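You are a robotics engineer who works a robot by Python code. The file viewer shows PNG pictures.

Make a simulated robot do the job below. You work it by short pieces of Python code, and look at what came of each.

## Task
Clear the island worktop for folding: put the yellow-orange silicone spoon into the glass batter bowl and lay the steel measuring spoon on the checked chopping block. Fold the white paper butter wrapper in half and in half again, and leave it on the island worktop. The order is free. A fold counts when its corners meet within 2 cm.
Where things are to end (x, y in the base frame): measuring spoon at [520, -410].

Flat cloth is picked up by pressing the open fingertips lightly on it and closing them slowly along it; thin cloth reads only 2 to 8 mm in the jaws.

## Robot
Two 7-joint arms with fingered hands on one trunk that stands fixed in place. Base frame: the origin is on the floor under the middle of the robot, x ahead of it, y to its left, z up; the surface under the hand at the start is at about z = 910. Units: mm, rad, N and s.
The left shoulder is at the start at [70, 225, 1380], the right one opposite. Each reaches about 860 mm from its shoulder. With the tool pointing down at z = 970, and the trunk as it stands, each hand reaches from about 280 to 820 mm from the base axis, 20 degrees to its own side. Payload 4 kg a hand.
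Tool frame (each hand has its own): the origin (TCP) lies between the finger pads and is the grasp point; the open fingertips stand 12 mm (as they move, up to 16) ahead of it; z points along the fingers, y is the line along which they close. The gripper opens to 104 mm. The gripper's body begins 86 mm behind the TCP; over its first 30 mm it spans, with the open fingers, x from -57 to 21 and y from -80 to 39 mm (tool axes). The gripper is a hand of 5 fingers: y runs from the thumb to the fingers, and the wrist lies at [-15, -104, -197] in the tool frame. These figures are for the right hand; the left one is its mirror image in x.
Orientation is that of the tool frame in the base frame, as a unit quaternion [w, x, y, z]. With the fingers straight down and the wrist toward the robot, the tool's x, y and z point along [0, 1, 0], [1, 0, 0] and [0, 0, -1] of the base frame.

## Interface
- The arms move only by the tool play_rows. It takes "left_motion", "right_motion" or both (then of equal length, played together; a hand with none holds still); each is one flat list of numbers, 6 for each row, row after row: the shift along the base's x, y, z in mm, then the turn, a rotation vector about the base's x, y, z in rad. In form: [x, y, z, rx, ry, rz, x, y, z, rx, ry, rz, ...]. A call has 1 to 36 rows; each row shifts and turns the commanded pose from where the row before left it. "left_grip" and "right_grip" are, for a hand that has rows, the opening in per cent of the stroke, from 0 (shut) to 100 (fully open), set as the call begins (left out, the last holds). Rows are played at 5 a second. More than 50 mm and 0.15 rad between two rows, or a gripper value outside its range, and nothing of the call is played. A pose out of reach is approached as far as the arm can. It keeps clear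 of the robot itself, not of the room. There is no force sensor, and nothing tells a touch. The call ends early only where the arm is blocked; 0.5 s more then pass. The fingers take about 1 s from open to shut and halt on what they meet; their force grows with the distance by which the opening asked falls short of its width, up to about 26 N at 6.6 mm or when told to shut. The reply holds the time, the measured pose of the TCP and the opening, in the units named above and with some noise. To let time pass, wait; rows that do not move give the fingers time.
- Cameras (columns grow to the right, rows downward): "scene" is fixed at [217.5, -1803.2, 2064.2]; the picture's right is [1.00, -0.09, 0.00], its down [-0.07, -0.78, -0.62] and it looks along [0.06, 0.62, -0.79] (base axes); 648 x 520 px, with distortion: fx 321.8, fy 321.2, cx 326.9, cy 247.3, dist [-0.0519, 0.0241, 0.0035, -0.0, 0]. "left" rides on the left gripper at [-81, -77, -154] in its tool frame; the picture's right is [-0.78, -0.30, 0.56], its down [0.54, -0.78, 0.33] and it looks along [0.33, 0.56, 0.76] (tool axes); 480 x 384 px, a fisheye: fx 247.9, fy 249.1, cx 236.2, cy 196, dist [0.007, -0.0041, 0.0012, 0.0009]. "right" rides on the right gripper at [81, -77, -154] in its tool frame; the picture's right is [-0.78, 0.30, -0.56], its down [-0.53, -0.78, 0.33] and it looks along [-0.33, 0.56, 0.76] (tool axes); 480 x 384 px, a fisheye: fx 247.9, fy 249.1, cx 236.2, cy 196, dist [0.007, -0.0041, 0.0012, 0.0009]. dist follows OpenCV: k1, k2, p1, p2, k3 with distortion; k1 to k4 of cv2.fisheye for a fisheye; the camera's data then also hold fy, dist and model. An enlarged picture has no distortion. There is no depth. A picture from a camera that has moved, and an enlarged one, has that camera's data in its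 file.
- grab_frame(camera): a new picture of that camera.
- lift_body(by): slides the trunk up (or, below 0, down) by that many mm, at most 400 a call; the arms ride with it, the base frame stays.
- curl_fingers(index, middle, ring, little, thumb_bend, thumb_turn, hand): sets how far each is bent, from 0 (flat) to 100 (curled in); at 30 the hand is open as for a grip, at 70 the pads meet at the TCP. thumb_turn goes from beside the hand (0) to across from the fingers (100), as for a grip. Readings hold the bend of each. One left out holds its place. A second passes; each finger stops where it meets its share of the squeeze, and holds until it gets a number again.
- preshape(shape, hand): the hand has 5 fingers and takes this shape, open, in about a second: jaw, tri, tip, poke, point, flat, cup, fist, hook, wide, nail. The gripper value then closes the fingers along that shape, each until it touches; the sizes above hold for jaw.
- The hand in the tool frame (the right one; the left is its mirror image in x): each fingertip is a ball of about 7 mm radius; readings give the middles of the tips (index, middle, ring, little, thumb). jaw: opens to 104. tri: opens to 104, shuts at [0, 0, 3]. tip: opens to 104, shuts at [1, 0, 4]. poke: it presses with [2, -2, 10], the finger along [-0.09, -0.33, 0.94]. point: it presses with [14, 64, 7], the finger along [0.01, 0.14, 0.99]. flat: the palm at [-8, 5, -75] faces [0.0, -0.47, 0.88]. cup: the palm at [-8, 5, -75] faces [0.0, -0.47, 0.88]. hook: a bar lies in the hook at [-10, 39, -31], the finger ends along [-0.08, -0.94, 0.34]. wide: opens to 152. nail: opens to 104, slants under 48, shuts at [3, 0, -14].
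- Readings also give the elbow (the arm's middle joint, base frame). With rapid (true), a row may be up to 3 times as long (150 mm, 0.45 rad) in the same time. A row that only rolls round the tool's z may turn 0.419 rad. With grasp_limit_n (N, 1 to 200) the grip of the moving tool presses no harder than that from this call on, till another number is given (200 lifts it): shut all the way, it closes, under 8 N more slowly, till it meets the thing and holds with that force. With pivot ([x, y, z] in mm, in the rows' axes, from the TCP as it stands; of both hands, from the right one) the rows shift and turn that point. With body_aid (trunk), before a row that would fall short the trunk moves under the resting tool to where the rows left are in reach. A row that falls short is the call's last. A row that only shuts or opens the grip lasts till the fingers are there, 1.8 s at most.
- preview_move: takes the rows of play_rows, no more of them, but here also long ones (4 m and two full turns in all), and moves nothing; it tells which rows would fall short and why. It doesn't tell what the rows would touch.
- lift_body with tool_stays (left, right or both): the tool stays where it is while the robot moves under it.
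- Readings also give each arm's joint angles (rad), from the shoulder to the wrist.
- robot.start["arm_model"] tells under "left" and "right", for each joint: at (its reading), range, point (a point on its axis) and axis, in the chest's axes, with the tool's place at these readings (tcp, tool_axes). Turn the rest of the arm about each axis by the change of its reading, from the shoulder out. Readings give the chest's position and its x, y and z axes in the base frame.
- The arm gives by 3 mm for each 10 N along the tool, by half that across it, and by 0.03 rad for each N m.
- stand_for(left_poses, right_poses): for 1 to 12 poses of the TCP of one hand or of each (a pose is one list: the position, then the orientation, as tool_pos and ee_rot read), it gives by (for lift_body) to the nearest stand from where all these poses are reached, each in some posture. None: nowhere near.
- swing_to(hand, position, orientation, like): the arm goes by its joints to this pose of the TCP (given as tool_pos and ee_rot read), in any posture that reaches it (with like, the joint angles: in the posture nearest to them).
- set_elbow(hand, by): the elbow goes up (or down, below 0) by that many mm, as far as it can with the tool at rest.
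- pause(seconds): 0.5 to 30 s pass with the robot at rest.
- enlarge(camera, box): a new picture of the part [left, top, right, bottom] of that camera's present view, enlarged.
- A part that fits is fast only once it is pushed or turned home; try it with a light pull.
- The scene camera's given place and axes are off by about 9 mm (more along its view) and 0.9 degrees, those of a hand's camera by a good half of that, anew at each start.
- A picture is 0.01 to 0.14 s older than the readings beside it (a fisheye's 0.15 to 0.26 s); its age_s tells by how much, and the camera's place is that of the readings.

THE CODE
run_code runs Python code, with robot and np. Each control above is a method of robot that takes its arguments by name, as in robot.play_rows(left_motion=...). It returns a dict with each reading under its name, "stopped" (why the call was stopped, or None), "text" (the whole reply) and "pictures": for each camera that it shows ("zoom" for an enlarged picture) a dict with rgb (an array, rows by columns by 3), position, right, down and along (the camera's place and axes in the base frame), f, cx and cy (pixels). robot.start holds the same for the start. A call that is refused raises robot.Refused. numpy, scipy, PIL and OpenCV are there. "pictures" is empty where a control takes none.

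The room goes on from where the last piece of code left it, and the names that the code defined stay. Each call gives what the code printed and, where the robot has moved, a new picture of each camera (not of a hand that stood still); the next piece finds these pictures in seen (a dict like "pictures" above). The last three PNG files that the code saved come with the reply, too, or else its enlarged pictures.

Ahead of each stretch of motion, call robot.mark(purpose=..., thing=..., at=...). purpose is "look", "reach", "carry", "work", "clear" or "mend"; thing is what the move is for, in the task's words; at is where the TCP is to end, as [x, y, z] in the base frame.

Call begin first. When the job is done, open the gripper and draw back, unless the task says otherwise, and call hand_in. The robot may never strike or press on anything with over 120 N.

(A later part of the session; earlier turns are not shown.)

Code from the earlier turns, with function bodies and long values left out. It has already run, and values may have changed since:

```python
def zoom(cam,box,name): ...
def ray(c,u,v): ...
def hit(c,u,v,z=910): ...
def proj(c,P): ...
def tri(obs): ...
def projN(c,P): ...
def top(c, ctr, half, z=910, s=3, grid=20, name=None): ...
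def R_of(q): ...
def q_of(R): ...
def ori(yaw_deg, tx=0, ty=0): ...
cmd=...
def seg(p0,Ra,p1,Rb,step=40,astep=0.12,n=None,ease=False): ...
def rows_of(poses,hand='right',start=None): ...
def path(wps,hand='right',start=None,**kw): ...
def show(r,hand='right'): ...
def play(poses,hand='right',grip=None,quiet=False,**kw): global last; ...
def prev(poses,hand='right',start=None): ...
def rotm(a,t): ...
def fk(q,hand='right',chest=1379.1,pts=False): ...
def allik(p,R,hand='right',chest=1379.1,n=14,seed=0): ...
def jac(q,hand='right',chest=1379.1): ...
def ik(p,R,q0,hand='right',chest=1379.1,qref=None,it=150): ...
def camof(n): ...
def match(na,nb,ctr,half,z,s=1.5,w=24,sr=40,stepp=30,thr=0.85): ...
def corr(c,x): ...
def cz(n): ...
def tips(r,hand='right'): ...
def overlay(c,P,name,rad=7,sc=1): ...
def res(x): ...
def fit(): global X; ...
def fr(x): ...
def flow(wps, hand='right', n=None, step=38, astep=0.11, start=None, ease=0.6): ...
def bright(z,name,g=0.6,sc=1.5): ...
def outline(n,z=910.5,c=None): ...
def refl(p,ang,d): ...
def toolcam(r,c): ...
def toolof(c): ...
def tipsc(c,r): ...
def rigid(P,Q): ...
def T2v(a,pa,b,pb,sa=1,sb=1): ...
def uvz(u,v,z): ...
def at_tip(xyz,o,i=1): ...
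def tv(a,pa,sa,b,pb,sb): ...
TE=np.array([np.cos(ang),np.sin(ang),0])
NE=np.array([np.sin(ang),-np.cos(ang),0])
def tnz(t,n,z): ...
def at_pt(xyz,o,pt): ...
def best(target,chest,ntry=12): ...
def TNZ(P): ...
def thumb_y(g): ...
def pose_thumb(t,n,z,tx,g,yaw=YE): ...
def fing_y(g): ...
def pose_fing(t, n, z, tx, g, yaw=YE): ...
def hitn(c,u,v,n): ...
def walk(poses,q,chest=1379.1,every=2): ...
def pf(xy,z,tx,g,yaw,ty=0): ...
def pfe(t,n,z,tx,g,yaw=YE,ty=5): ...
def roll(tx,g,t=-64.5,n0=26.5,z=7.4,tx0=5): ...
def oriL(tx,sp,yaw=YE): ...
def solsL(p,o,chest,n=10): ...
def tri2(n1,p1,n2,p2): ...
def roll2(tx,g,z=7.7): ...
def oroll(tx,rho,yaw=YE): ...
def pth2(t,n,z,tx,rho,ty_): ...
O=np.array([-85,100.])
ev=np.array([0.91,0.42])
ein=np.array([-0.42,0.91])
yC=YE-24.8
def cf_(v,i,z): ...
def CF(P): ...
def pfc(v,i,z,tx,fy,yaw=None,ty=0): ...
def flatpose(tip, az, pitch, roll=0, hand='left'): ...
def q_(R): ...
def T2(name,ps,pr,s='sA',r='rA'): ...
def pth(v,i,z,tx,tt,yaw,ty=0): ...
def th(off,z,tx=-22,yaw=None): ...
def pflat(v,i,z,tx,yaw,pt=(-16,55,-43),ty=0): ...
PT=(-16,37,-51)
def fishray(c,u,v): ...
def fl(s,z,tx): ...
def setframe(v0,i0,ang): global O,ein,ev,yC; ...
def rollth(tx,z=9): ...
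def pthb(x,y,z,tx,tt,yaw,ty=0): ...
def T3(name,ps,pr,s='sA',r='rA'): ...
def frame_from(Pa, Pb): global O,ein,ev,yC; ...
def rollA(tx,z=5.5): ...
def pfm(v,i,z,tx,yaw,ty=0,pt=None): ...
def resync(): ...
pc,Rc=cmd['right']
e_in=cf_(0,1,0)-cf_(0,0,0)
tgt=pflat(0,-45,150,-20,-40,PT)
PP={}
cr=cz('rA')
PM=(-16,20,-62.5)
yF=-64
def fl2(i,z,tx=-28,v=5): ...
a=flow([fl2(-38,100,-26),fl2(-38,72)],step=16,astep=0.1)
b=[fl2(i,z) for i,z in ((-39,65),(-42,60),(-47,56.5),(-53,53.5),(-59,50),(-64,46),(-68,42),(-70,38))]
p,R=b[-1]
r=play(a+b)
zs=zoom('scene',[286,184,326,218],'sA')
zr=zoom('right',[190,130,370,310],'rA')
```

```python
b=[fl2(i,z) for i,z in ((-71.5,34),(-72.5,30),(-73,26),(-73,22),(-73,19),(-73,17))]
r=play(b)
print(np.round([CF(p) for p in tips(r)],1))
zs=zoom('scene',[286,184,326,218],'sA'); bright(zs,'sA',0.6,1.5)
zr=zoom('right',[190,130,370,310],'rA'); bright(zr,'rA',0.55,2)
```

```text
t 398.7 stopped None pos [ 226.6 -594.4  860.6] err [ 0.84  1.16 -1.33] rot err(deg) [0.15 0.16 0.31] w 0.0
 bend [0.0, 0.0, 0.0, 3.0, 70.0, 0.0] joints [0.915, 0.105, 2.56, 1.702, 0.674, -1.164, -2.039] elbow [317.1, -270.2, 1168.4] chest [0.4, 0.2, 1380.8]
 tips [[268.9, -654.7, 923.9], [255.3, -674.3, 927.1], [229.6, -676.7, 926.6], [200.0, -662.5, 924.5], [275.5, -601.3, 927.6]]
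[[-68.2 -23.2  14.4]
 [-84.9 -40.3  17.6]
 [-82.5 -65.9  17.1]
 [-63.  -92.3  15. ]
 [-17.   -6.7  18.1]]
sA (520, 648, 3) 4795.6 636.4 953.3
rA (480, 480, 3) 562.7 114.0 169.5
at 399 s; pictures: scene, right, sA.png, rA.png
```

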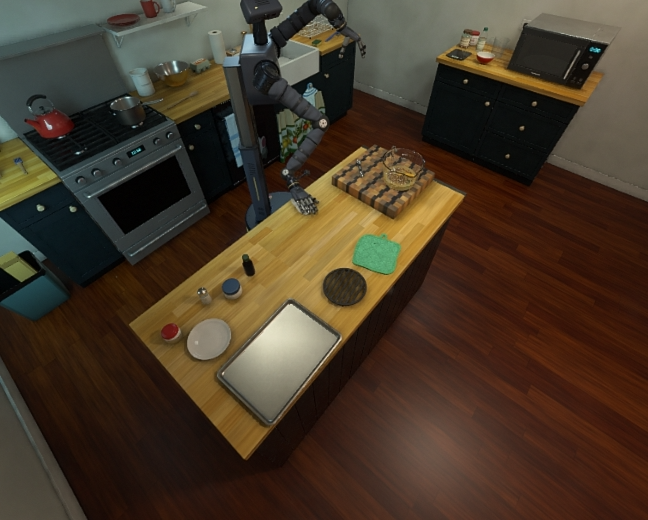

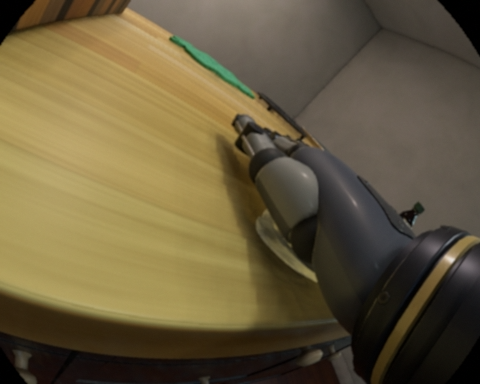

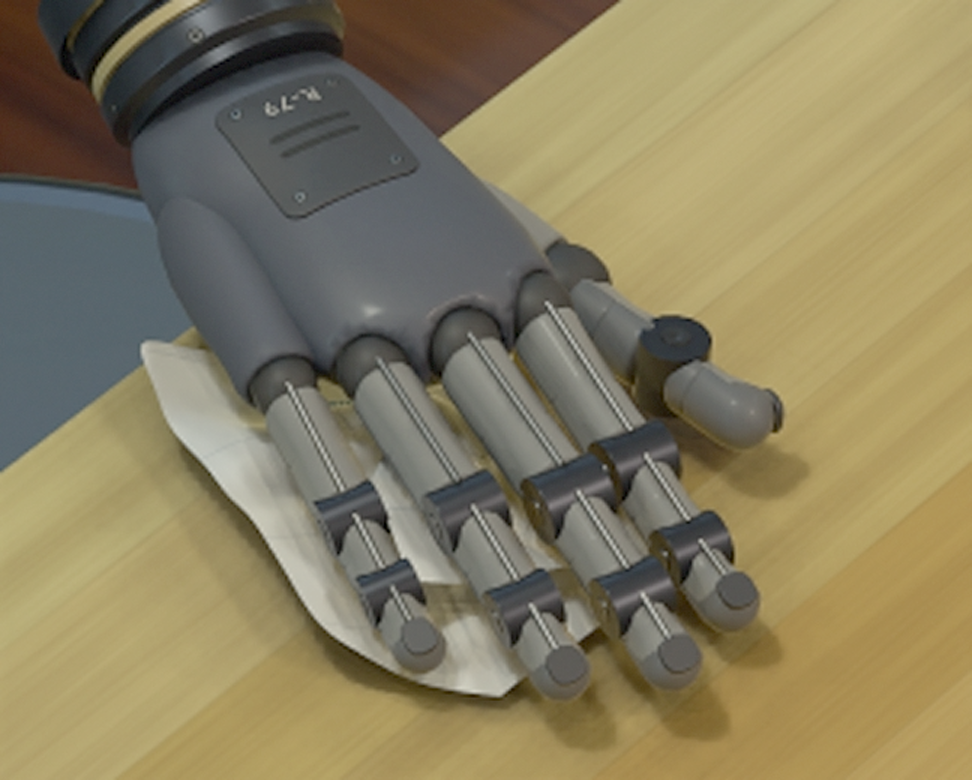

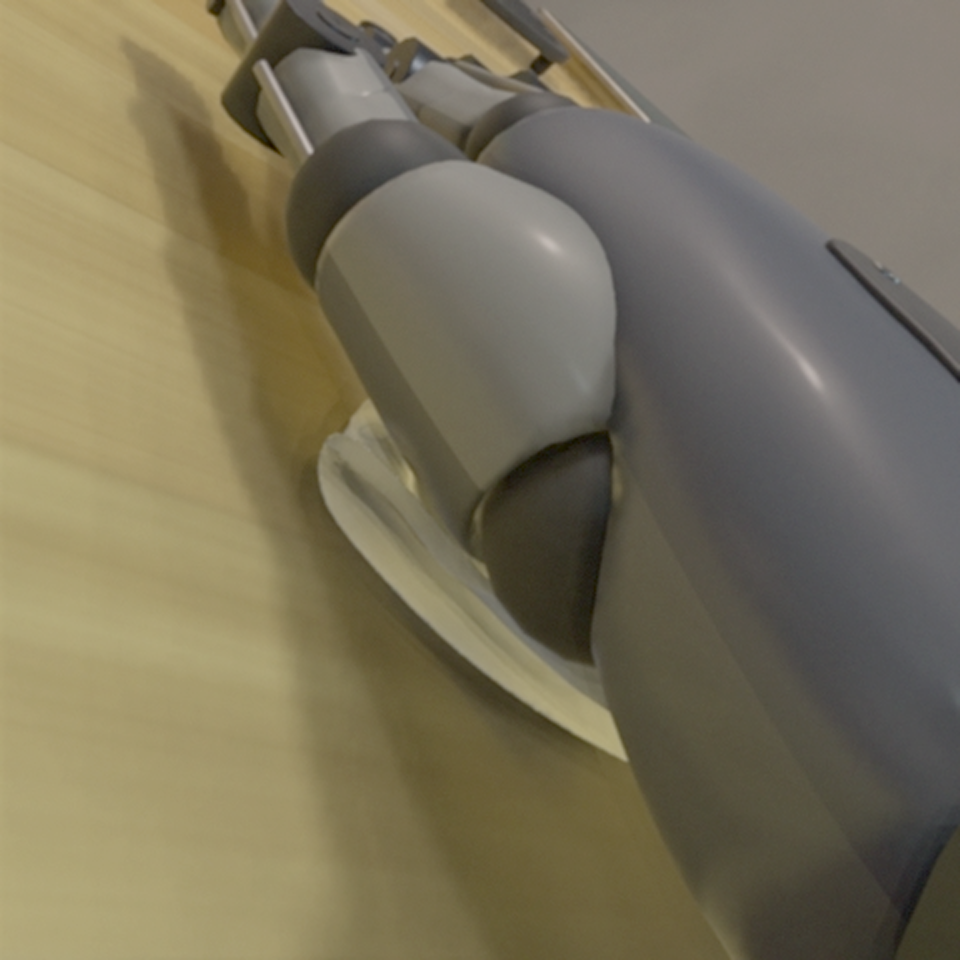

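```python
b=[fl2(-73,z) for z in (14.5,12.5)]
pb,Rb=b[-1]
b+=[(pb+np.r_[NE[:2],0]*d+np.array([0,0,-dz]),Rb) for d,dz in ((4,0.5),(12,1),(21,1.5),(28,2),(31,3),(31,4))]
r=play(b)
print(np.round([CF(p) for p in tips(r)],1))
zs=zoom('scene',[288,188,328,222],'sA'); bright(zs,'sA',0.6,1.5)
zr=zoom('right',[190,130,370,310],'rA'); bright(zr,'rA',0.55,2)
```

```text
t 400.7 stopped None pos [ 246.3 -616.8  852.4] err [-1.29  0.77 -1.03] rot err(deg) [0.15 0.16 0.31] w 0.0
 bend [0.0, 0.0, 0.0, 2.0, 73.0, 0.0] joints [0.916, 0.129, 2.522, 1.611, 0.658, -1.08, -2.059] elbow [317.2, -280.5, 1169.5] chest [0.8, 2.3, 1380.9]
 tips [[289.5, -677.6, 916.9], [275.0, -696.7, 918.9], [249.3, -699.1, 918.4], [219.0, -686.3, 915.5], [290.6, -626.0, 920.2]]
[[ -94.6   -7.3    7.4]
 [-110.6  -25.1    9.4]
 [-108.2  -50.8    8.9]
 [ -90.   -78.2    6. ]
 [ -44.1    3.5   10.7]]
sA (520, 648, 3) 4795.6 606.2 893.6
rA (480, 480, 3) 562.7 114.0 169.5
at 401 s; pictures: scene, right, sA.png, rA.png
```

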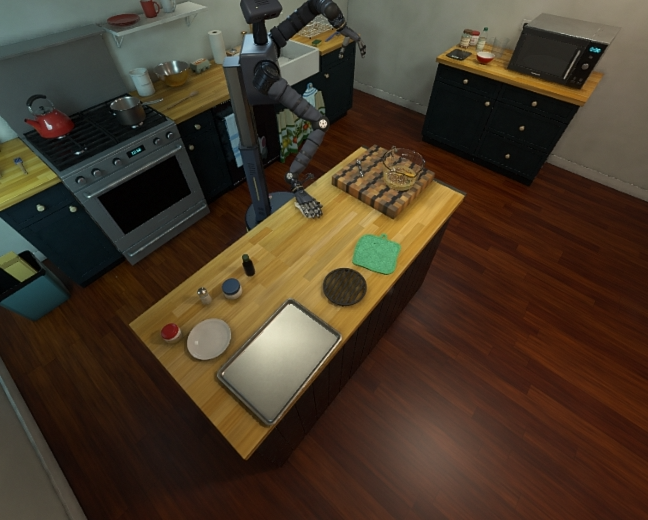

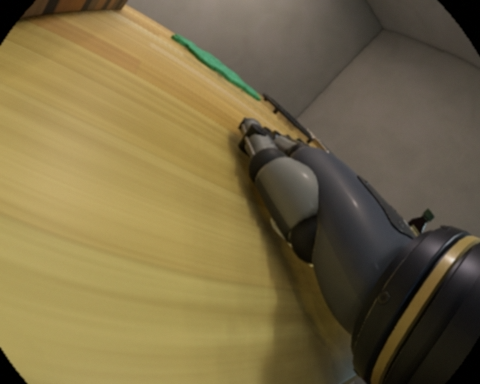

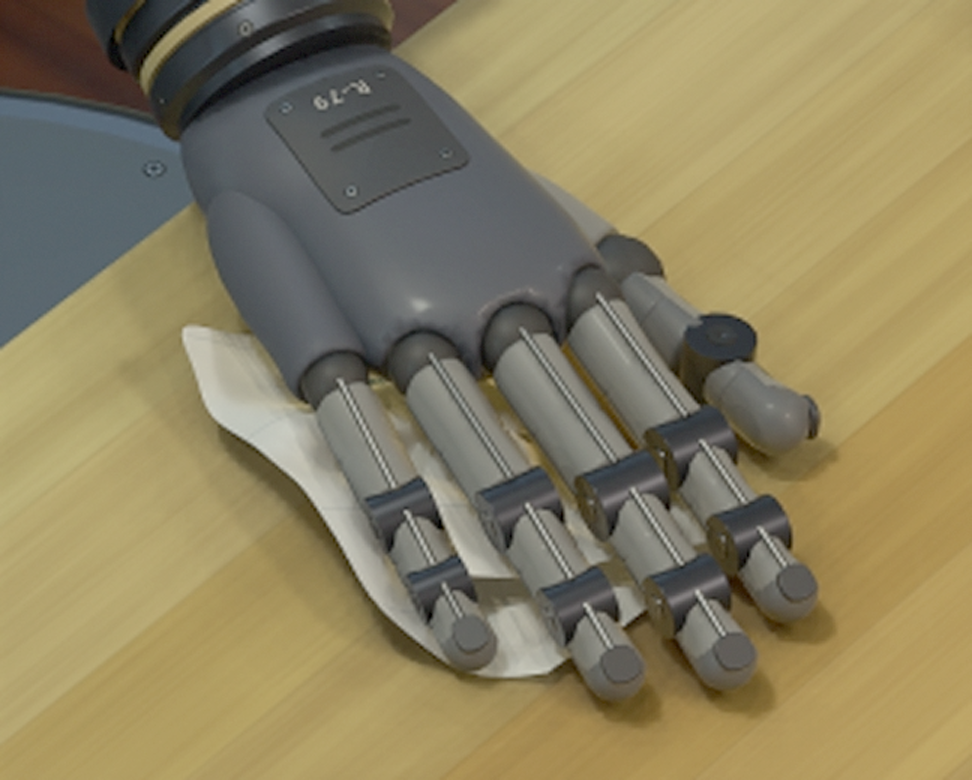

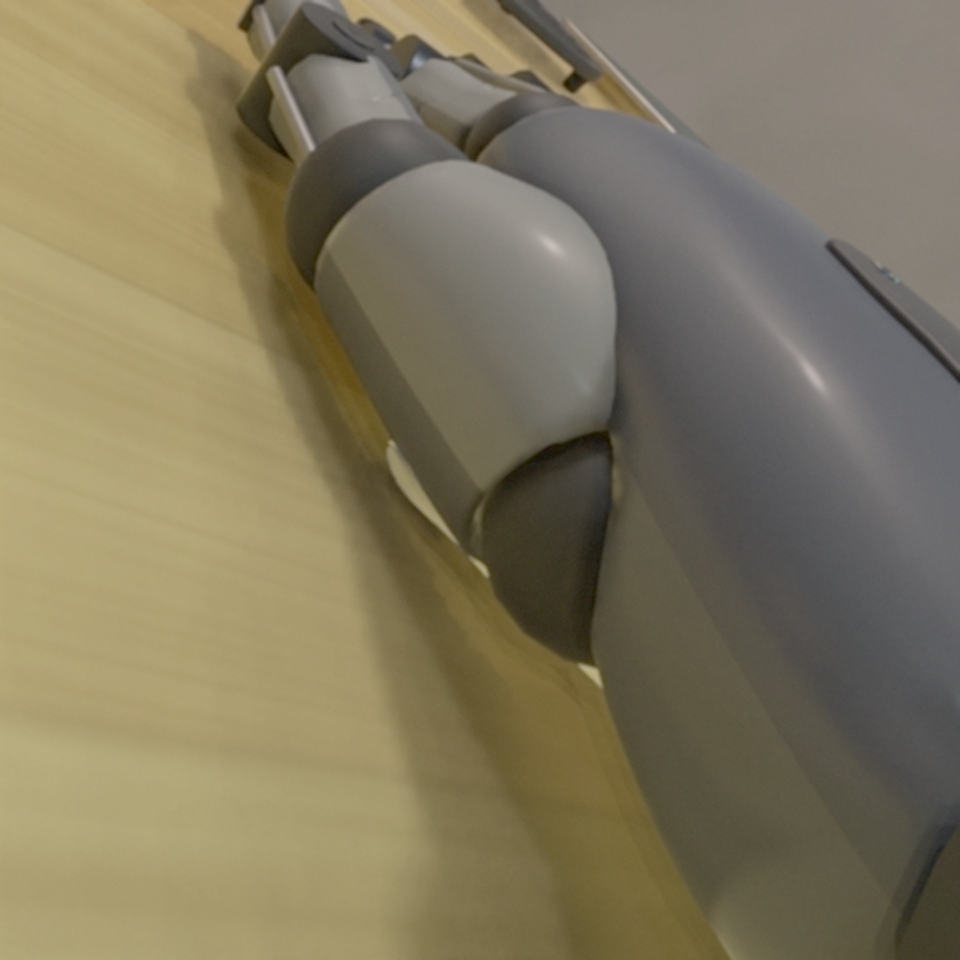

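```python
pc,Rc=cmd['right']
r=play([(pc-np.array([0,0,dz]),Rc) for dz in (2,4)])
r=robot.pause(seconds=15); last=r
print(np.round([CF(p) for p in tips(r)],1), np.round(np.array(r['right_tool_pos'])-cmd['right'][0],1))
up=flow([(pc+np.array([0,0,25]),Rc),pflat(-5,-25,125,-15,-66,PM)],step=16,astep=0.1)
robot.mark(purpose='clear',thing='white paper butter wrapper',at=[float(x) for x in up[-1][0]])
r=play(up)
zs=zoom('scene',[288,188,328,222],'sA'); bright(zs,'sA',0.6,1.5)
zr=zoom('right',[150,190,340,380],'rA'); bright(zr,'rA',0.6,2)
```

```text
t 401.7 stopped None pos [ 246.7 -617.3  851.2] err [-0.89  0.27  1.77] rot err(deg) [0.01 0.24 0.27] w 0.0
 bend [0.0, 0.0, 0.0, 0.0, 73.0, 0.0] joints [0.909, 0.129, 2.522, 1.602, 0.661, -1.075, -2.061] elbow [314.2, -275.9, 1171.4] chest [0.7, 2.6, 1380.9]
 tips [[290.1, -677.2, 918.4], [276.2, -698.1, 919.3], [250.6, -698.5, 918.0], [220.6, -685.6, 917.0], [291.1, -626.4, 918.9]]
[[ -94.4   -6.5    8.4]
 [-112.   -25.6    9.2]
 [-109.1  -49.4    8. ]
 [ -91.9  -77.7    9.1]
 [ -45.9    3.8   10.3]] [-0.8  0.4  1.4]
t 419.4 stopped None pos [ 267.8 -582.9  966.2] err [-0.82  0.63 -2.75] rot err(deg) [-0.14 -0.1   0.23] w 0.0
 bend [0.0, 0.0, 0.0, 0.0, 70.0, 0.0] joints [1.333, 0.08, 2.365, 2.087, 0.138, -1.066, -1.834] elbow [384.6, -265.4, 1291.6] chest [0.1, -0.4, 1380.7]
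 tips [[314.2, -656.3, 1015.7], [298.3, -675.7, 1012.2], [274.0, -677.1, 1014.9], [243.8, -665.0, 1021.3], [321.9, -605.6, 1026.1]]
sA (520, 648, 3) 4795.6 606.2 893.6
rA (480, 480, 3) 476.3 214.5 12.0
at 419 s; pictures: scene, right, sA.png, rA.png
```

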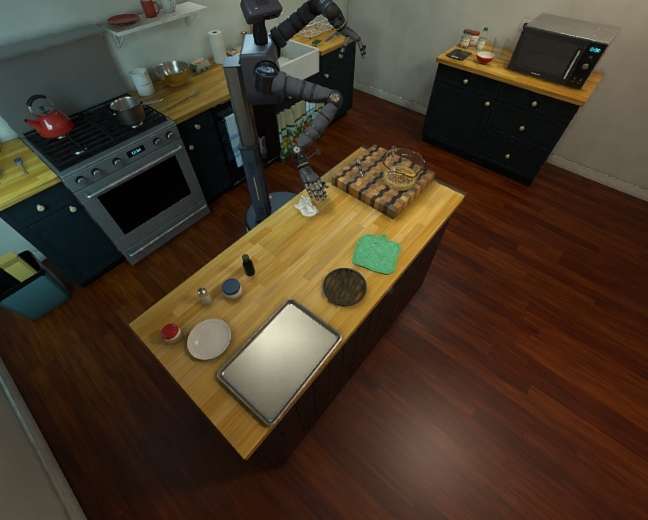

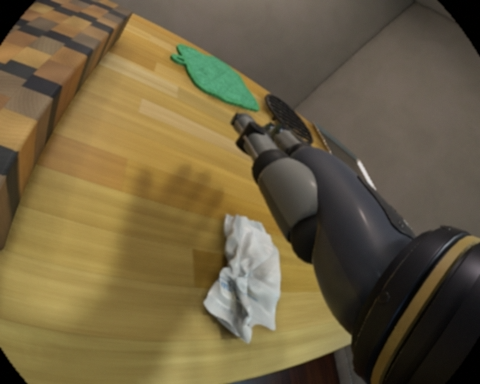

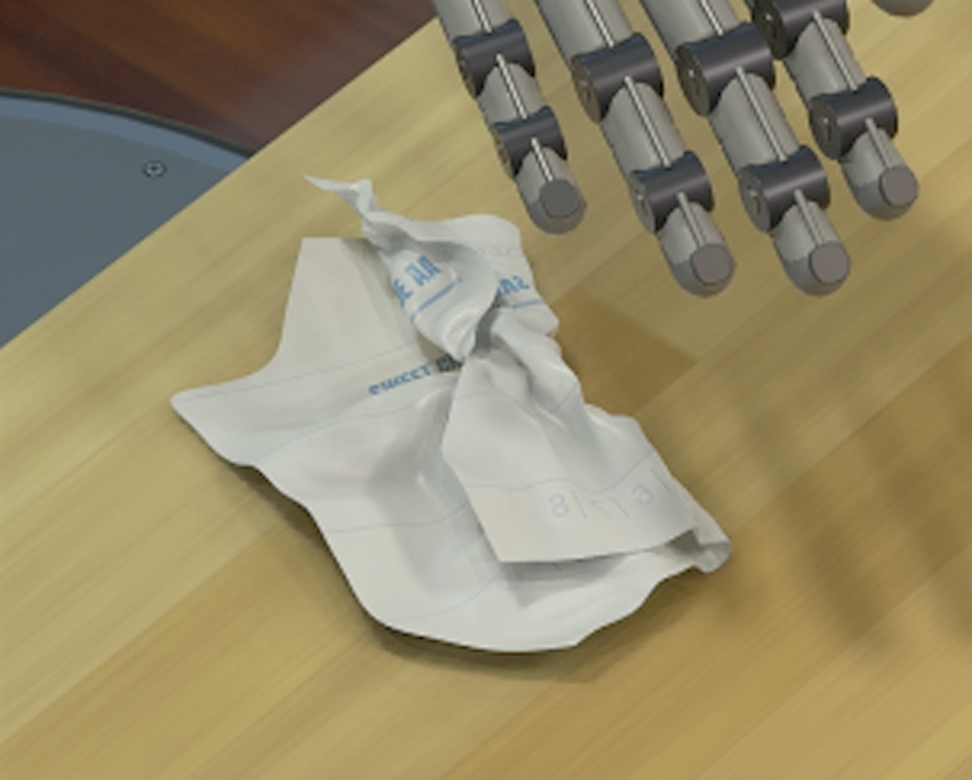

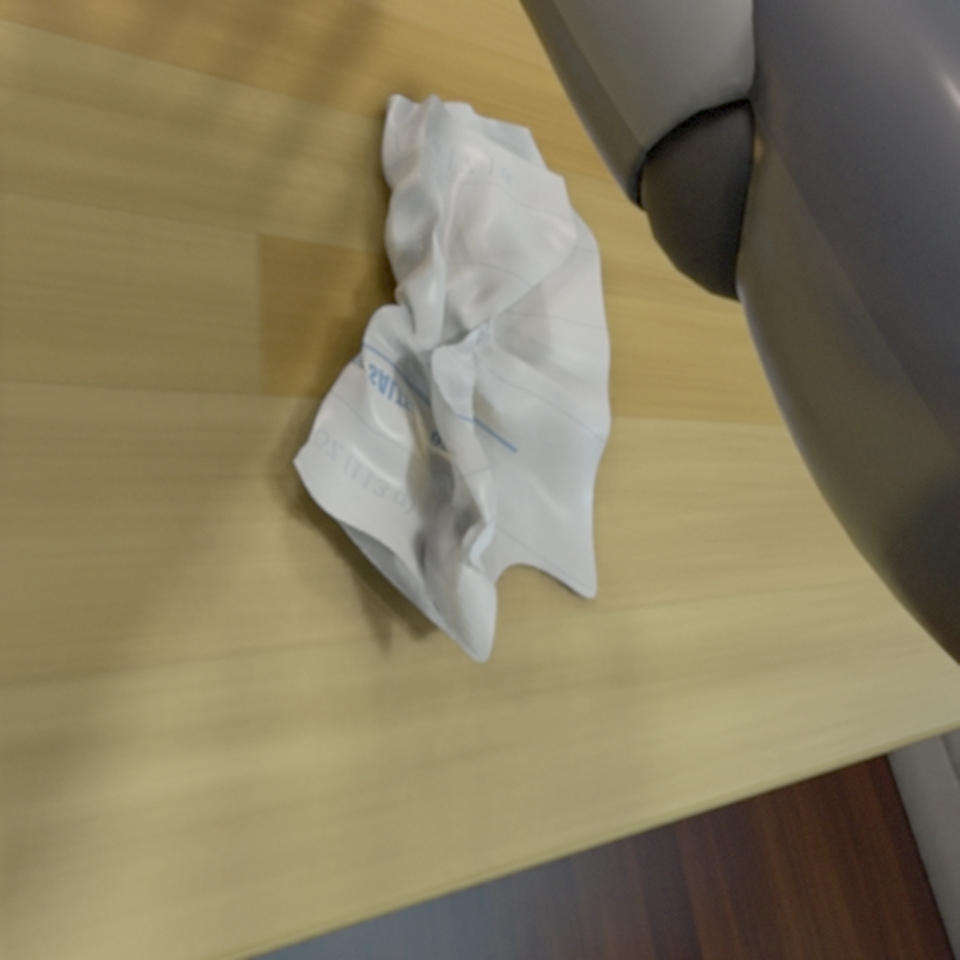

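```python
PP={}
for n_,a,b in [('F',(500,562),(562,178)),('I',(577,645),(470,104)),('I2',(577,645),(528,128)),('E',(443,440),(577,235)),('A',(304,177),(483,660)),('B',(368,182),(490,525)),('apex',(730,550),(395,96)),('rv',(515,222),(294,461)),('L',(171,402),(590,597)),('J',(380,622),(598,255)),('kink',(560,335),(385,307))]:
    PP[n_]=T2(n_,a,b)
cs=cz('sA')
print('N',[np.round(CF(hit(cs,303/1.5,238/1.5,909.5+h))) for h in (2,8,14)])
z=zoom('scene',[298,192,320,218],'sB'); bright(z,'sB',0.7,1.5)
```

```text
F [-82. -70.  22.] 0.6
I [-98. -48.   5.] 8.1
I2 [-102.  -58.   12.] 0.8
E [-54. -74.  33.] 0.6
A [ 48. -84.  25.] 0.8
B [ 31. -72.  34.] 0.0
apex [-77. -17.   5.] 0.6
rv [ 34. -38.  11.] 0.1
L [   8. -126.    2.] 0.6
J [-81. -98.  10.] 0.7
kink [ -9. -39.  14.] 1.1
N [array([ 52., -84.,   2.]), array([ 45., -85.,   8.]), array([ 39., -86.,  14.])]
sB (520, 648, 3) 4795.6 591.4 893.0
at 419 s; pictures: sB.png
```

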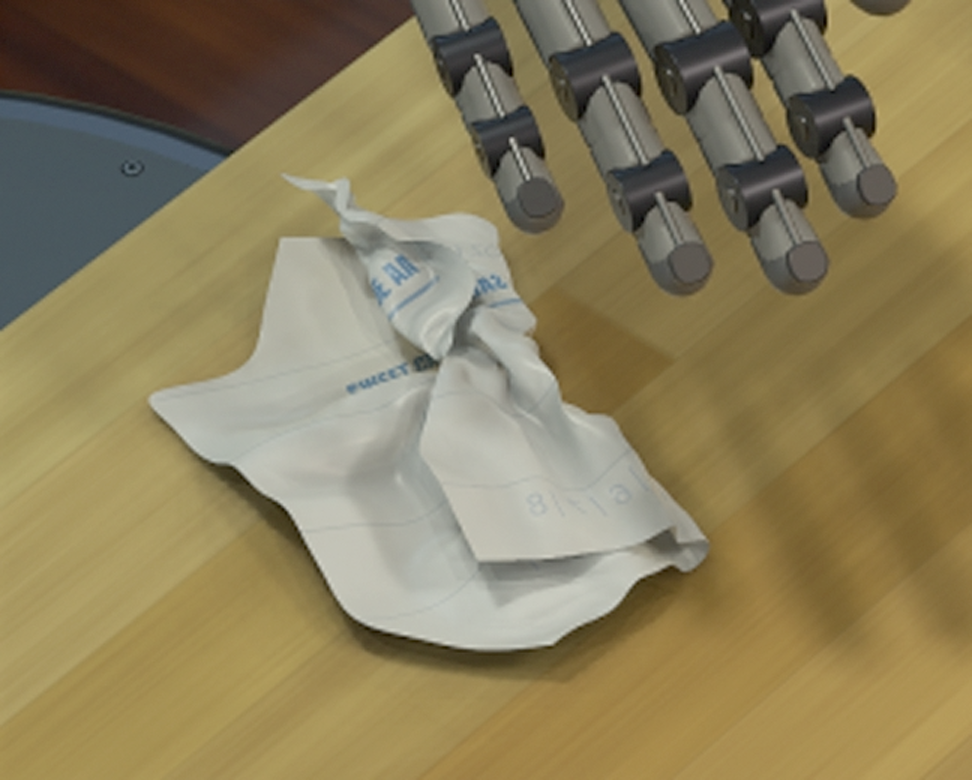

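```python
Nn=hit(cs,303/1.5,238/1.5,909.5+5); PP['N']=Nn; PP['I']=PP.pop('I2')
near=(PP['A']+PP['N'])/2; far=(PP['I']+PP['F'])/2
def frame_in(Pn,Pf):
    global O,ev,ein,yC
    a=TNZ(Pn)[:2]; b=TNZ(Pf)[:2]; O=(a+b)/2; ein=(b-a)/np.linalg.norm(b-a); ev=np.array([ein[1],-ein[0]])
    d=ein[0]*TE[:2]+ein[1]*NE[:2]; yC=np.degrees(np.arctan2(d[1],d[0]))
frame_in(near,far); print(O,yC)
for k in PP: print(k,np.round(CF(PP[k])))
fm=np.array([-11.2,16,2.8])
hov=pfm(6,-22,62,3,yC,5)
a=flow([(hov[0]+np.array([5,5,22]),ori(yC+6,-2,3))],step=14,astep=0.1)
robot.mark(purpose='reach',thing='white paper butter wrapper',at=[float(x) for x in hov[0]])
r=play(a,quiet=True)
r=robot.preshape(shape='jaw',hand='right'); last=r
r=robot.curl_fingers(index=63,middle=63,ring=64,little=80,thumb_bend=43,hand='right'); last=r
print(r['right_bend'])
r=play(flow([pfm(6,-22,46,3,yC,5)],step=9,astep=0.05))
print(r['right_fingertips'],np.round([CF(p) for p in tips(r)],1))
zs=zoom('scene',[288,188,328,222],'sA'); bright(zs,'sA',0.6,1.5)
zr=zoom('right',[130,150,330,350],'rA'); bright(zr,'rA',0.6,2)
```

```text
[-11.47  96.86] -70.86285157541678
F [-4. 60. 22.]
I [ 4. 81. 12.]
E [-4. 31. 33.]
A [  0. -70.  25.]
B [ 10. -52.  34.]
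apex [49. 63.  5.]
rv [ 44. -50.  11.]
L [-47. -37.   2.]
J [-32.  55.  10.]
kink [37. -8. 14.]
N [ -0. -71.   5.]
[53.0, 62.0, 64.0, 66.0, 45.0, 98.0]
t 425.1 stopped None pos [ 213.8 -576.4  957.5] err [ 0.14  0.96 -2.6 ] rot err(deg) [-0.08 -0.3   0.36] w 44.8
 bend [62.0, 63.0, 64.0, 78.0, 48.0, 98.0] joints [1.395, 0.318, 2.311, 2.077, -0.367, -1.134, -1.635] elbow [372.1, -340.0, 1310.8] chest [-0.3, -0.9, 1377.3]
 tips [[225.1, -589.7, 953.1], [209.3, -595.3, 951.2], [192.6, -599.7, 954.9], [177.6, -584.5, 977.3], [202.6, -534.4, 956.9]]
[[5.9, 16.5, 4.2], [-11.0, 16.6, 4.5], [-27.8, 15.0, -0.7], [-34.9, -5.4, -22.9], [3.2, -43.2, 3.0]] [[ 23.7 -22.4  43.6]
 [  6.9 -22.3  41.7]
 [-10.3 -23.6  45.4]
 [-19.5 -42.8  67.8]
 [ 20.5 -81.9  47.4]]
sA (520, 648, 3) 4795.6 606.2 893.6
rA (480, 480, 3) 484.3 256.7 102.5
at 425 s; pictures: scene, right, sA.png, rA.png
```

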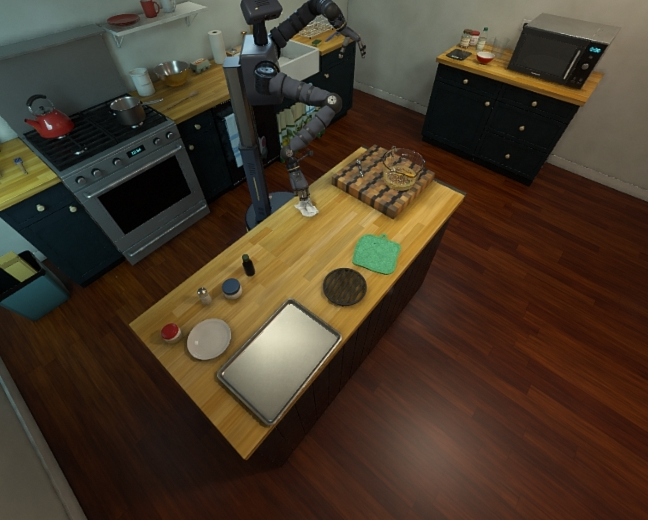

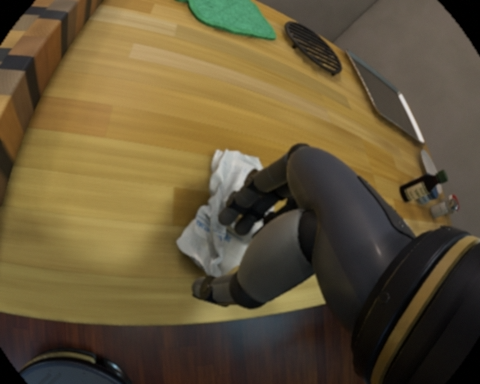

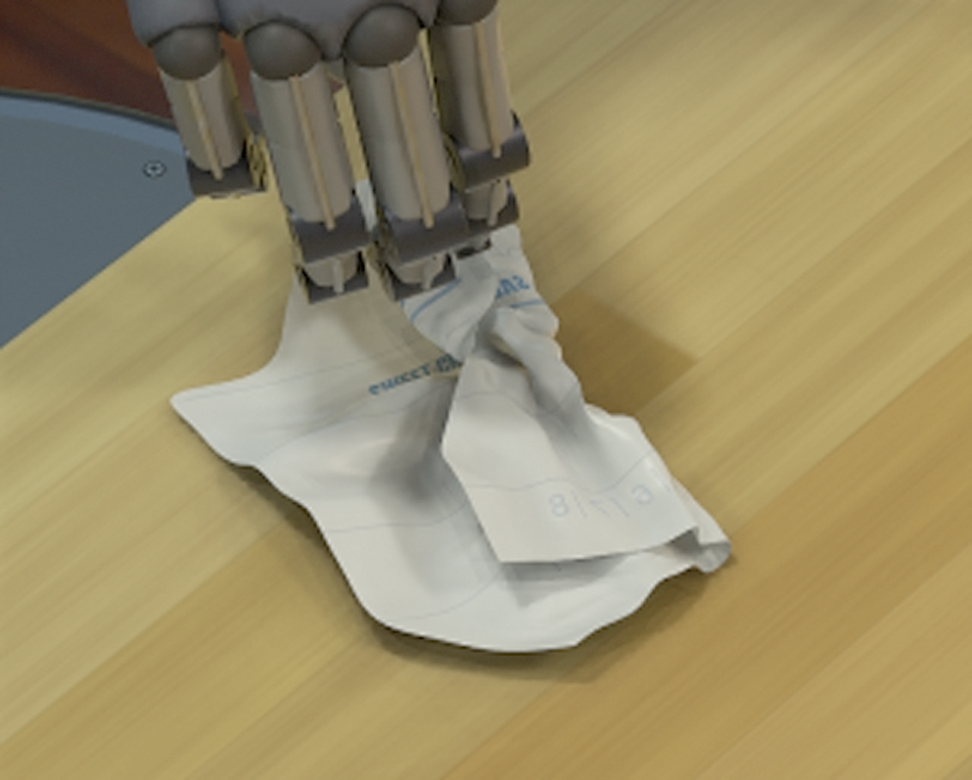

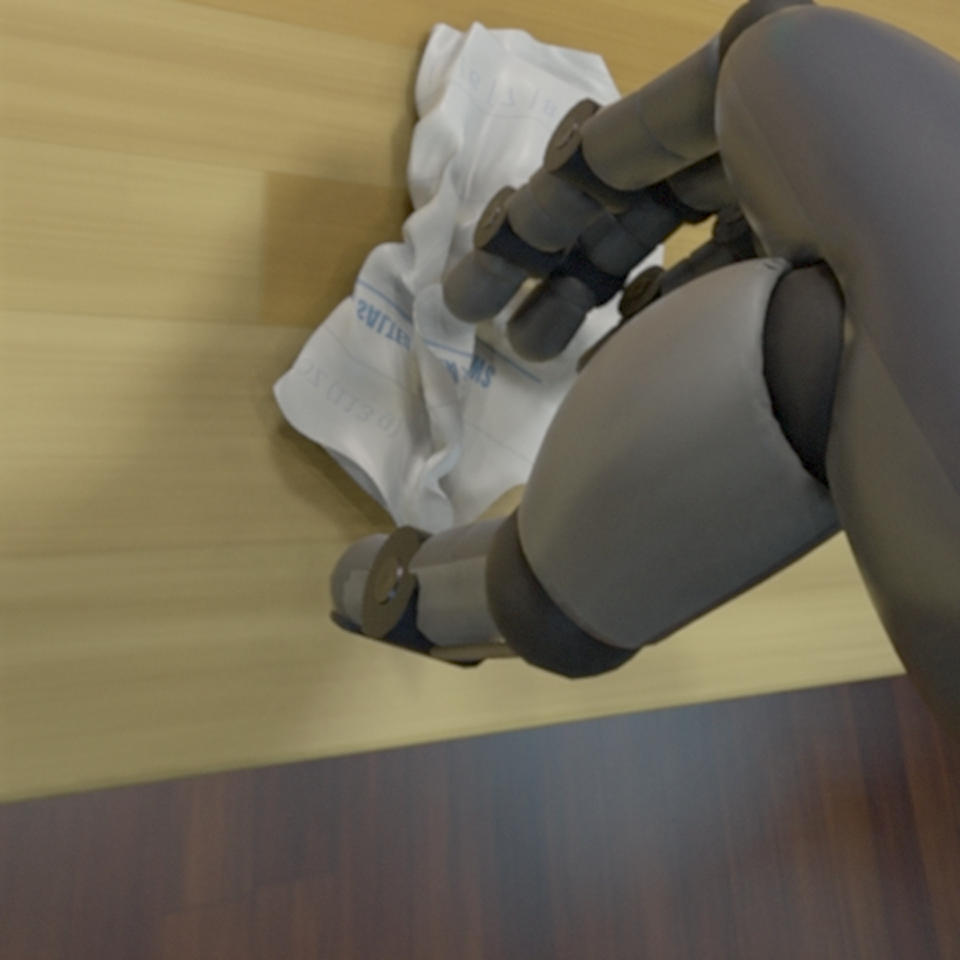

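```python
cmd['right']=(cmd['right'][0]+np.array([-0.3,0.8,-2.3]),cmd['right'][1])
fm=np.array(last['right_fingertips'][:3]).mean(0); print(fm)
def pfE(t,n,z,tx,yaw,ty=6):
    R=ori(yaw,tx,ty); return (tnz(t,n,z)-R.apply(fm),R)
a=[pfm(v_,-22,z,tx,yC,6) for v_,z,tx in ((2,40,4),(0,33,5),(0.5,26,6),(2,19,6),(3,13,6),(3,9.5,6),(3,8,6))]
print(np.round(TNZ(cf_(3,-22,8))))
robot.mark(purpose='work',thing='white paper butter wrapper',at=[float(x) for x in pfE(0,10,8,6,-42.5)[0]])
r=play(a)
print(np.round([CF(p) for p in tips(r)],1))
zs=zoom('scene',[288,188,328,222],'sA'); bright(zs,'sA',0.6,1.5)
zr=zoom('right',[130,110,340,320],'rA'); bright(zr,'rA',0.6,2)
```

```text
[-10.97  16.03   2.67]
[ 1. 78.  8.]
t 427.0 stopped None pos [ 211.3 -579.5  924.4] err [ 0.67 -0.84  1.45] rot err(deg) [-0.49 -0.12  0.31] w 43.6
 bend [63.0, 64.0, 64.0, 80.0, 49.0, 98.0] joints [1.33, 0.365, 2.37, 1.963, -0.386, -1.093, -1.618] elbow [360.1, -356.4, 1291.8] chest [0.4, 2.0, 1379.0]
 tips [[221.9, -590.9, 919.6], [206.3, -597.9, 918.1], [190.1, -602.6, 920.8], [173.3, -586.1, 948.8], [200.2, -537.5, 925.9]]
[[ 20.2 -22.3  10.1]
 [  3.2 -20.8   8.6]
 [-13.7 -21.7  11.3]
 [-24.1 -42.7  39.3]
 [ 17.2 -79.8  16.4]]
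sA (520, 648, 3) 4795.6 606.2 893.6
rA (480, 480, 3) 485.1 242.9 191.7
at 427 s; pictures: scene, right, sA.png, rA.png
```

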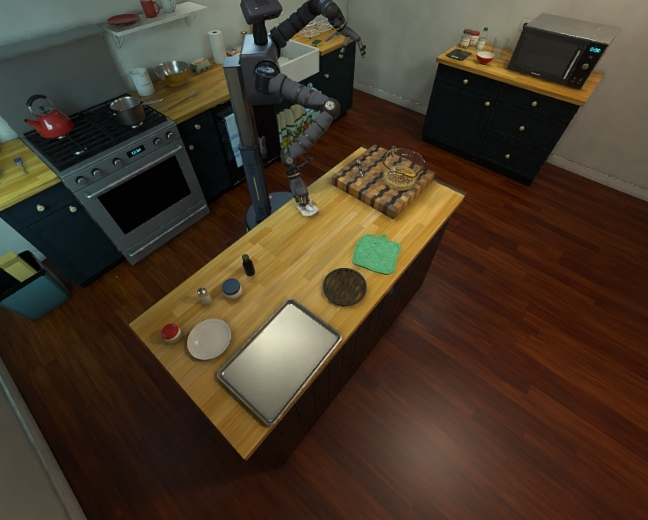

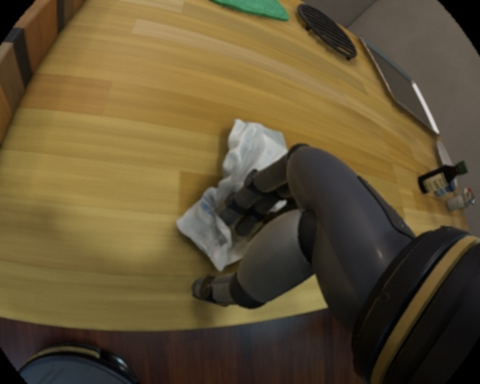

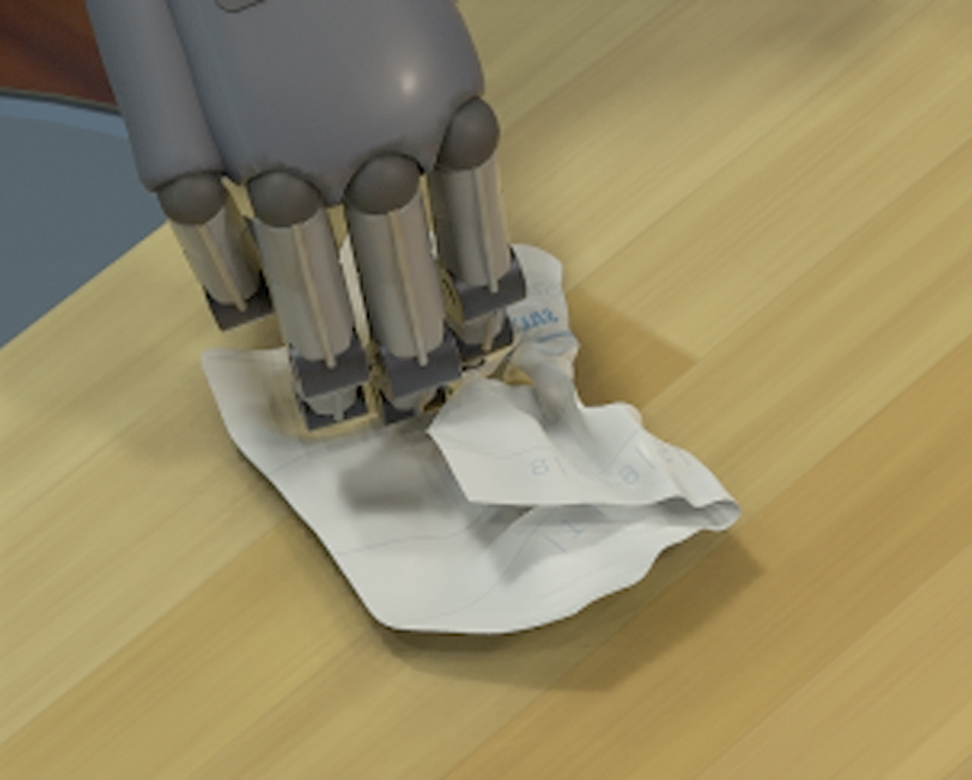

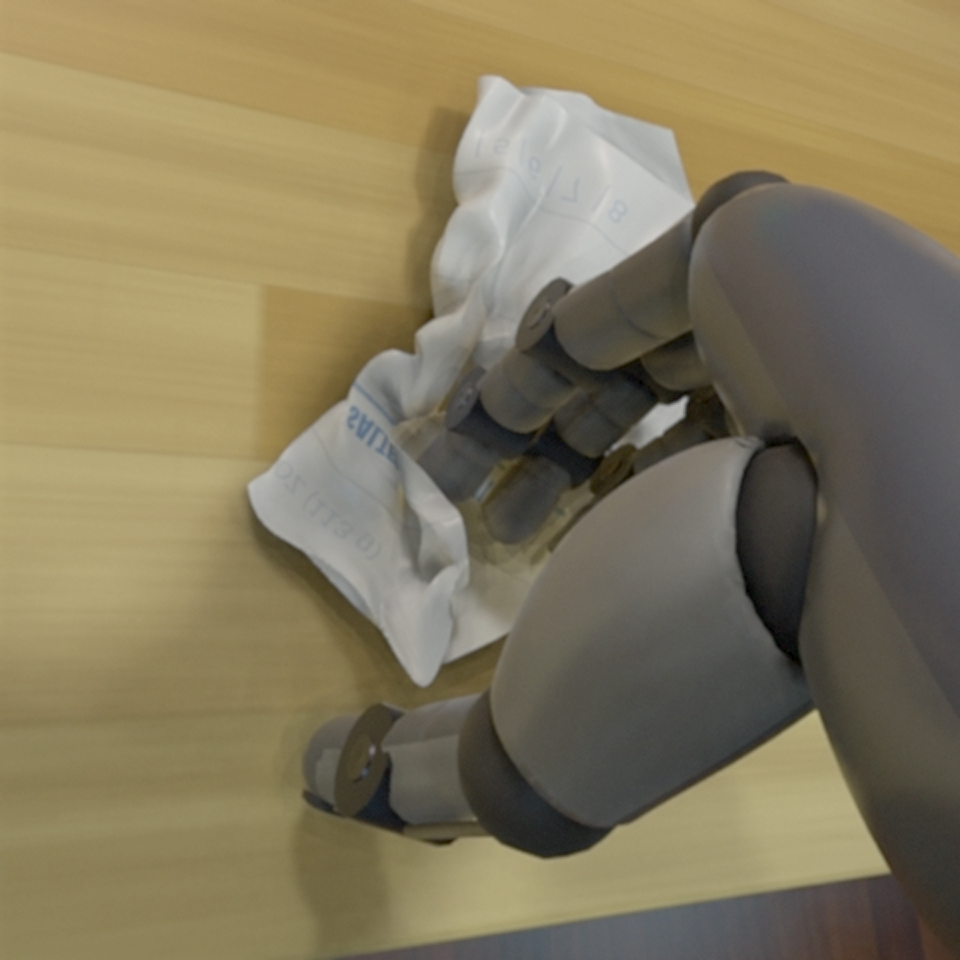

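```python
for n_,a_,b_ in [('rv',(555,255),(249,489)),('apex',(740,515),(487,76)),('F',(470,501),(697,205)),('I',(575,612),(672,130))]:
    T2(n_,a_,b_)
b=flow([pfE(1,10,7.8,6,-43)],step=9,astep=0.055)
print(len(b))
c=[pfE(1,10,7.8,tx,-43) for tx in (3,)]
r=play(b)
print(np.round([TNZ(p) for p in tips(r)],1))
zs=zoom('scene',[280,178,320,212],'sA'); bright(zs,'sA',0.6,1.5)
zr=zoom('right',[130,110,340,320],'rA'); bright(zr,'rA',0.6,2)
```

```text
rv [ 51. -41.   5.] 0.4
apex [50. 67. 20.] 0.2
F [-6. 55. 36.] 2.2
I [ 4. 84. 24.] 0.2
12
t 430.1 stopped None pos [ 153.6 -530.5  925.5] err [-0.03 -0.73  2.75] rot err(deg) [ 0.16 -0.3   0.1 ] w 44.6
 bend [62.0, 63.0, 64.0, 80.0, 49.0, 98.0] joints [1.072, 0.38, 2.381, 2.026, -0.4, -1.609, -1.965] elbow [327.1, -359.0, 1221.0] chest [0.9, -0.5, 1380.2]
 tips [[169.4, -536.4, 920.7], [157.3, -549.2, 918.8], [145.5, -560.8, 921.6], [123.0, -554.3, 949.7], [124.3, -498.5, 927.3]]
[[ 17.5   9.9  11.2]
 [ -0.1  10.4   9.3]
 [-16.6  10.4  12.1]
 [-28.  -10.1  40.2]
 [ 12.2 -48.8  17.8]]
sA (520, 648, 3) 4795.6 726.2 1043.8
rA (480, 480, 3) 485.1 242.9 191.7
at 430 s; pictures: scene, right, sA.png, rA.png
```

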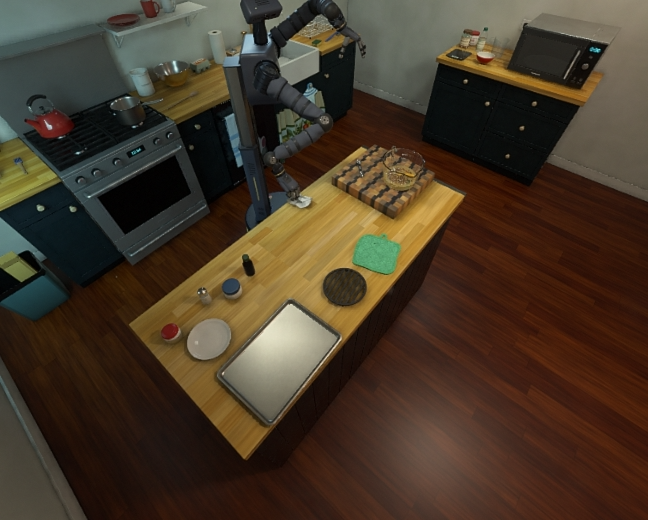

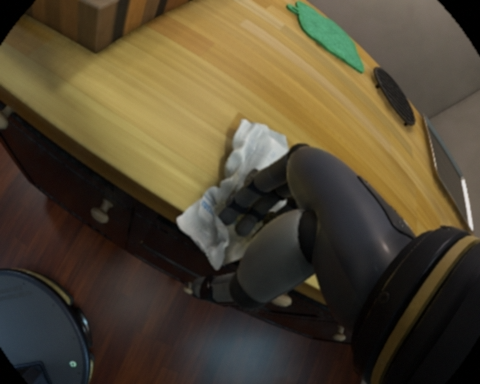

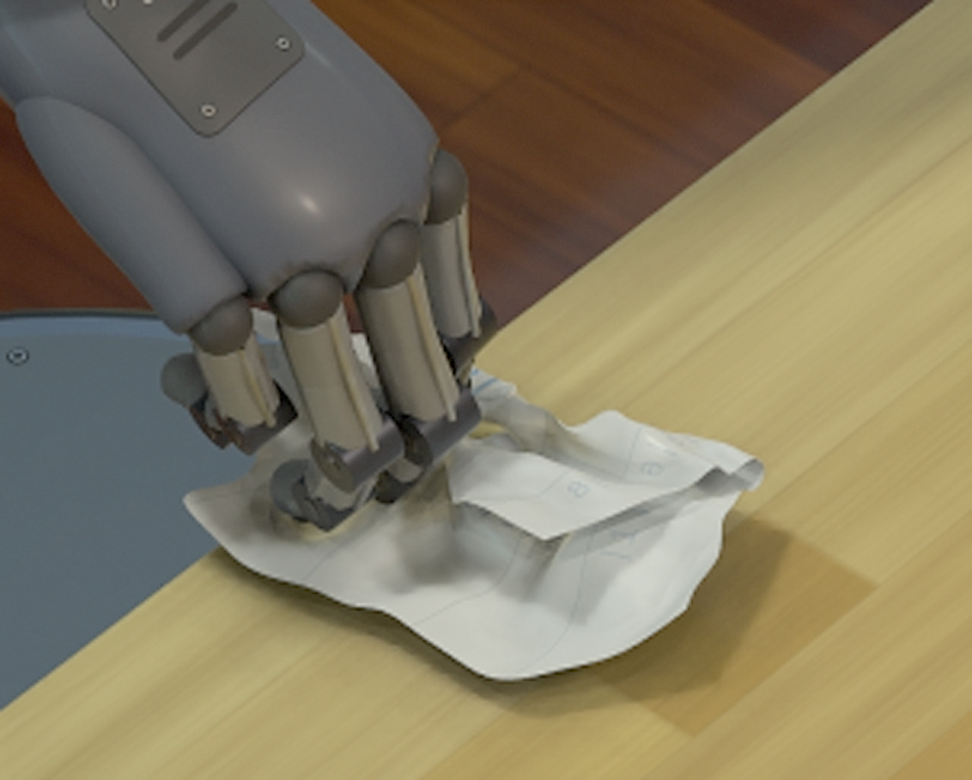

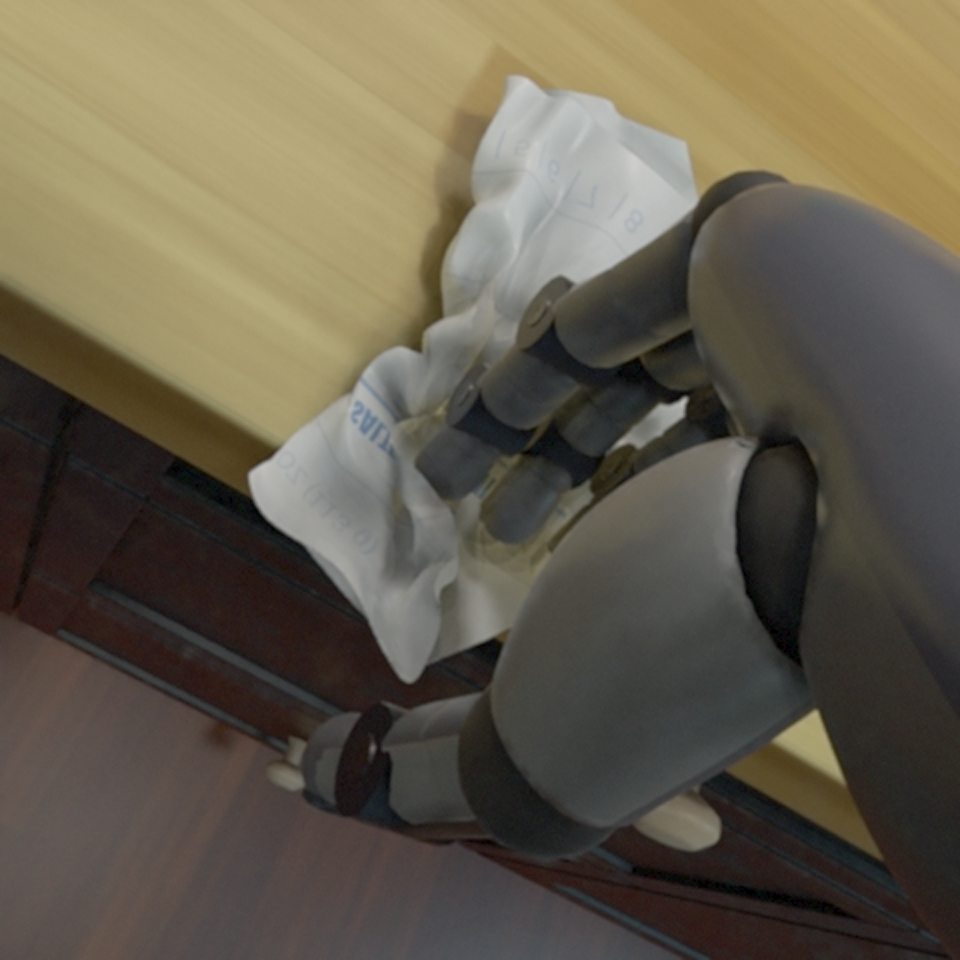

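```python
for n_,a_,b_ in [('apex',(763,470),(512,76)),('F',(545,540),(697,200)),('I',(685,610),(688,142)),('A',(255,310),(411,683))]:
    T3(n_,a_,b_)
cr=cz('rA'); cs=cz('sA')
for nm,px,hs in [('A',(411,683),(15,25,35)),('rv',(249,475),(3,8)),('end',(345,595),(3,10)),('Nside',(430,662),(3,10))]:
    print(nm,[np.round(TNZ(hit(cr,px[0]/2,px[1]/2,909.5+h))) for h in hs])
print('L',[np.round(TNZ(hit(cs,184/1.5,497/1.5,909.5+h))) for h in (3,10)])
print('edge',np.round(TNZ(hit(cr,200/2,400/2,909.5))),np.round(TNZ(hit(cr,100/2,335/2,909.5))))
```

```text
apex [ 251. -578.   22.] tnz [46. 97. 22.] 0.7
F [ 205. -607.   34.] tnz [-7. 85. 34.] 5.4
I [ 231. -623.   23.] tnz [  0. 114.  23.] 0.5
A [ 134. -512.   21.] tnz [ 10. -32.  21.] 1.5
A [array([  6., -32.,  15.]), array([ 10., -34.,  25.]), array([ 13., -36.,  35.])]
rv [array([50., -9.,  3.]), array([ 50., -11.,   8.])]
end [array([ 22., -20.,   3.]), array([ 24., -22.,  10.])]
Nside [array([  1., -24.,   3.]), array([  3., -25.,  10.])]
L [array([-32., -14.,   3.]), array([-37.,  -8.,  10.])]
edge [65. -0.  0.] [88.  1.  0.]
at 430 s; pictures: none, as the robot has not moved
```

```python
def rollE(tx,n0=10,tx0=6,z=7.8,t=1): return pfE(t,n0+7*np.radians(tx-tx0),z,tx,-43)
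a=[rollE(tx) for tx in (2,-4,-11,-18,-24,-29,-31)]
prev(a+[rollE(tx) for tx in (-24,-16,-8,0,8,16,22,26)])
r=play(a,quiet=True); print(np.round([TNZ(p) for p in tips(r)],1))
r=robot.curl_fingers(thumb_bend=69,hand='right'); last=r
print(r['right_bend'],r['right_fingertips'][4],np.round([TNZ(p) for p in tips(r)],1))
zs=zoom('scene',[280,178,320,212],'sA'); bright(zs,'sA',0.6,1.5)
zr=zoom('right',[130,110,340,320],'rA'); bright(zr,'rA',0.6,2)
```

```text
every row is in reach
right fingertips at the last pose, as now bent (base frame): [[171.0, -538.0, 918.0], [159.0, -550.0, 916.0], [147.0, -563.0, 919.0], [133.0, -563.0, 953.0], [130.0, -504.0, 944.0]]
[[ 17.1   4.8   9. ]
 [ -0.9   3.8   8.5]
 [-16.6   4.3   9.6]
 [-28.5 -28.9  19.5]
 [ 12.4 -46.8 -20.7]]
[62.0, 63.0, 64.0, 80.0, 69.0, 99.0] [5.5, -11.2, 3.8] [[ 14.6   4.8  11.4]
 [  0.2   5.1   8.9]
 [-19.1   4.2  12.1]
 [-30.9 -29.   22. ]
 [ 13.4 -19.1  -2.5]]
sA (520, 648, 3) 4795.6 726.2 1043.8
rA (480, 480, 3) 485.1 242.9 191.7
at 434 s; pictures: scene, right, sA.png, rA.png
```

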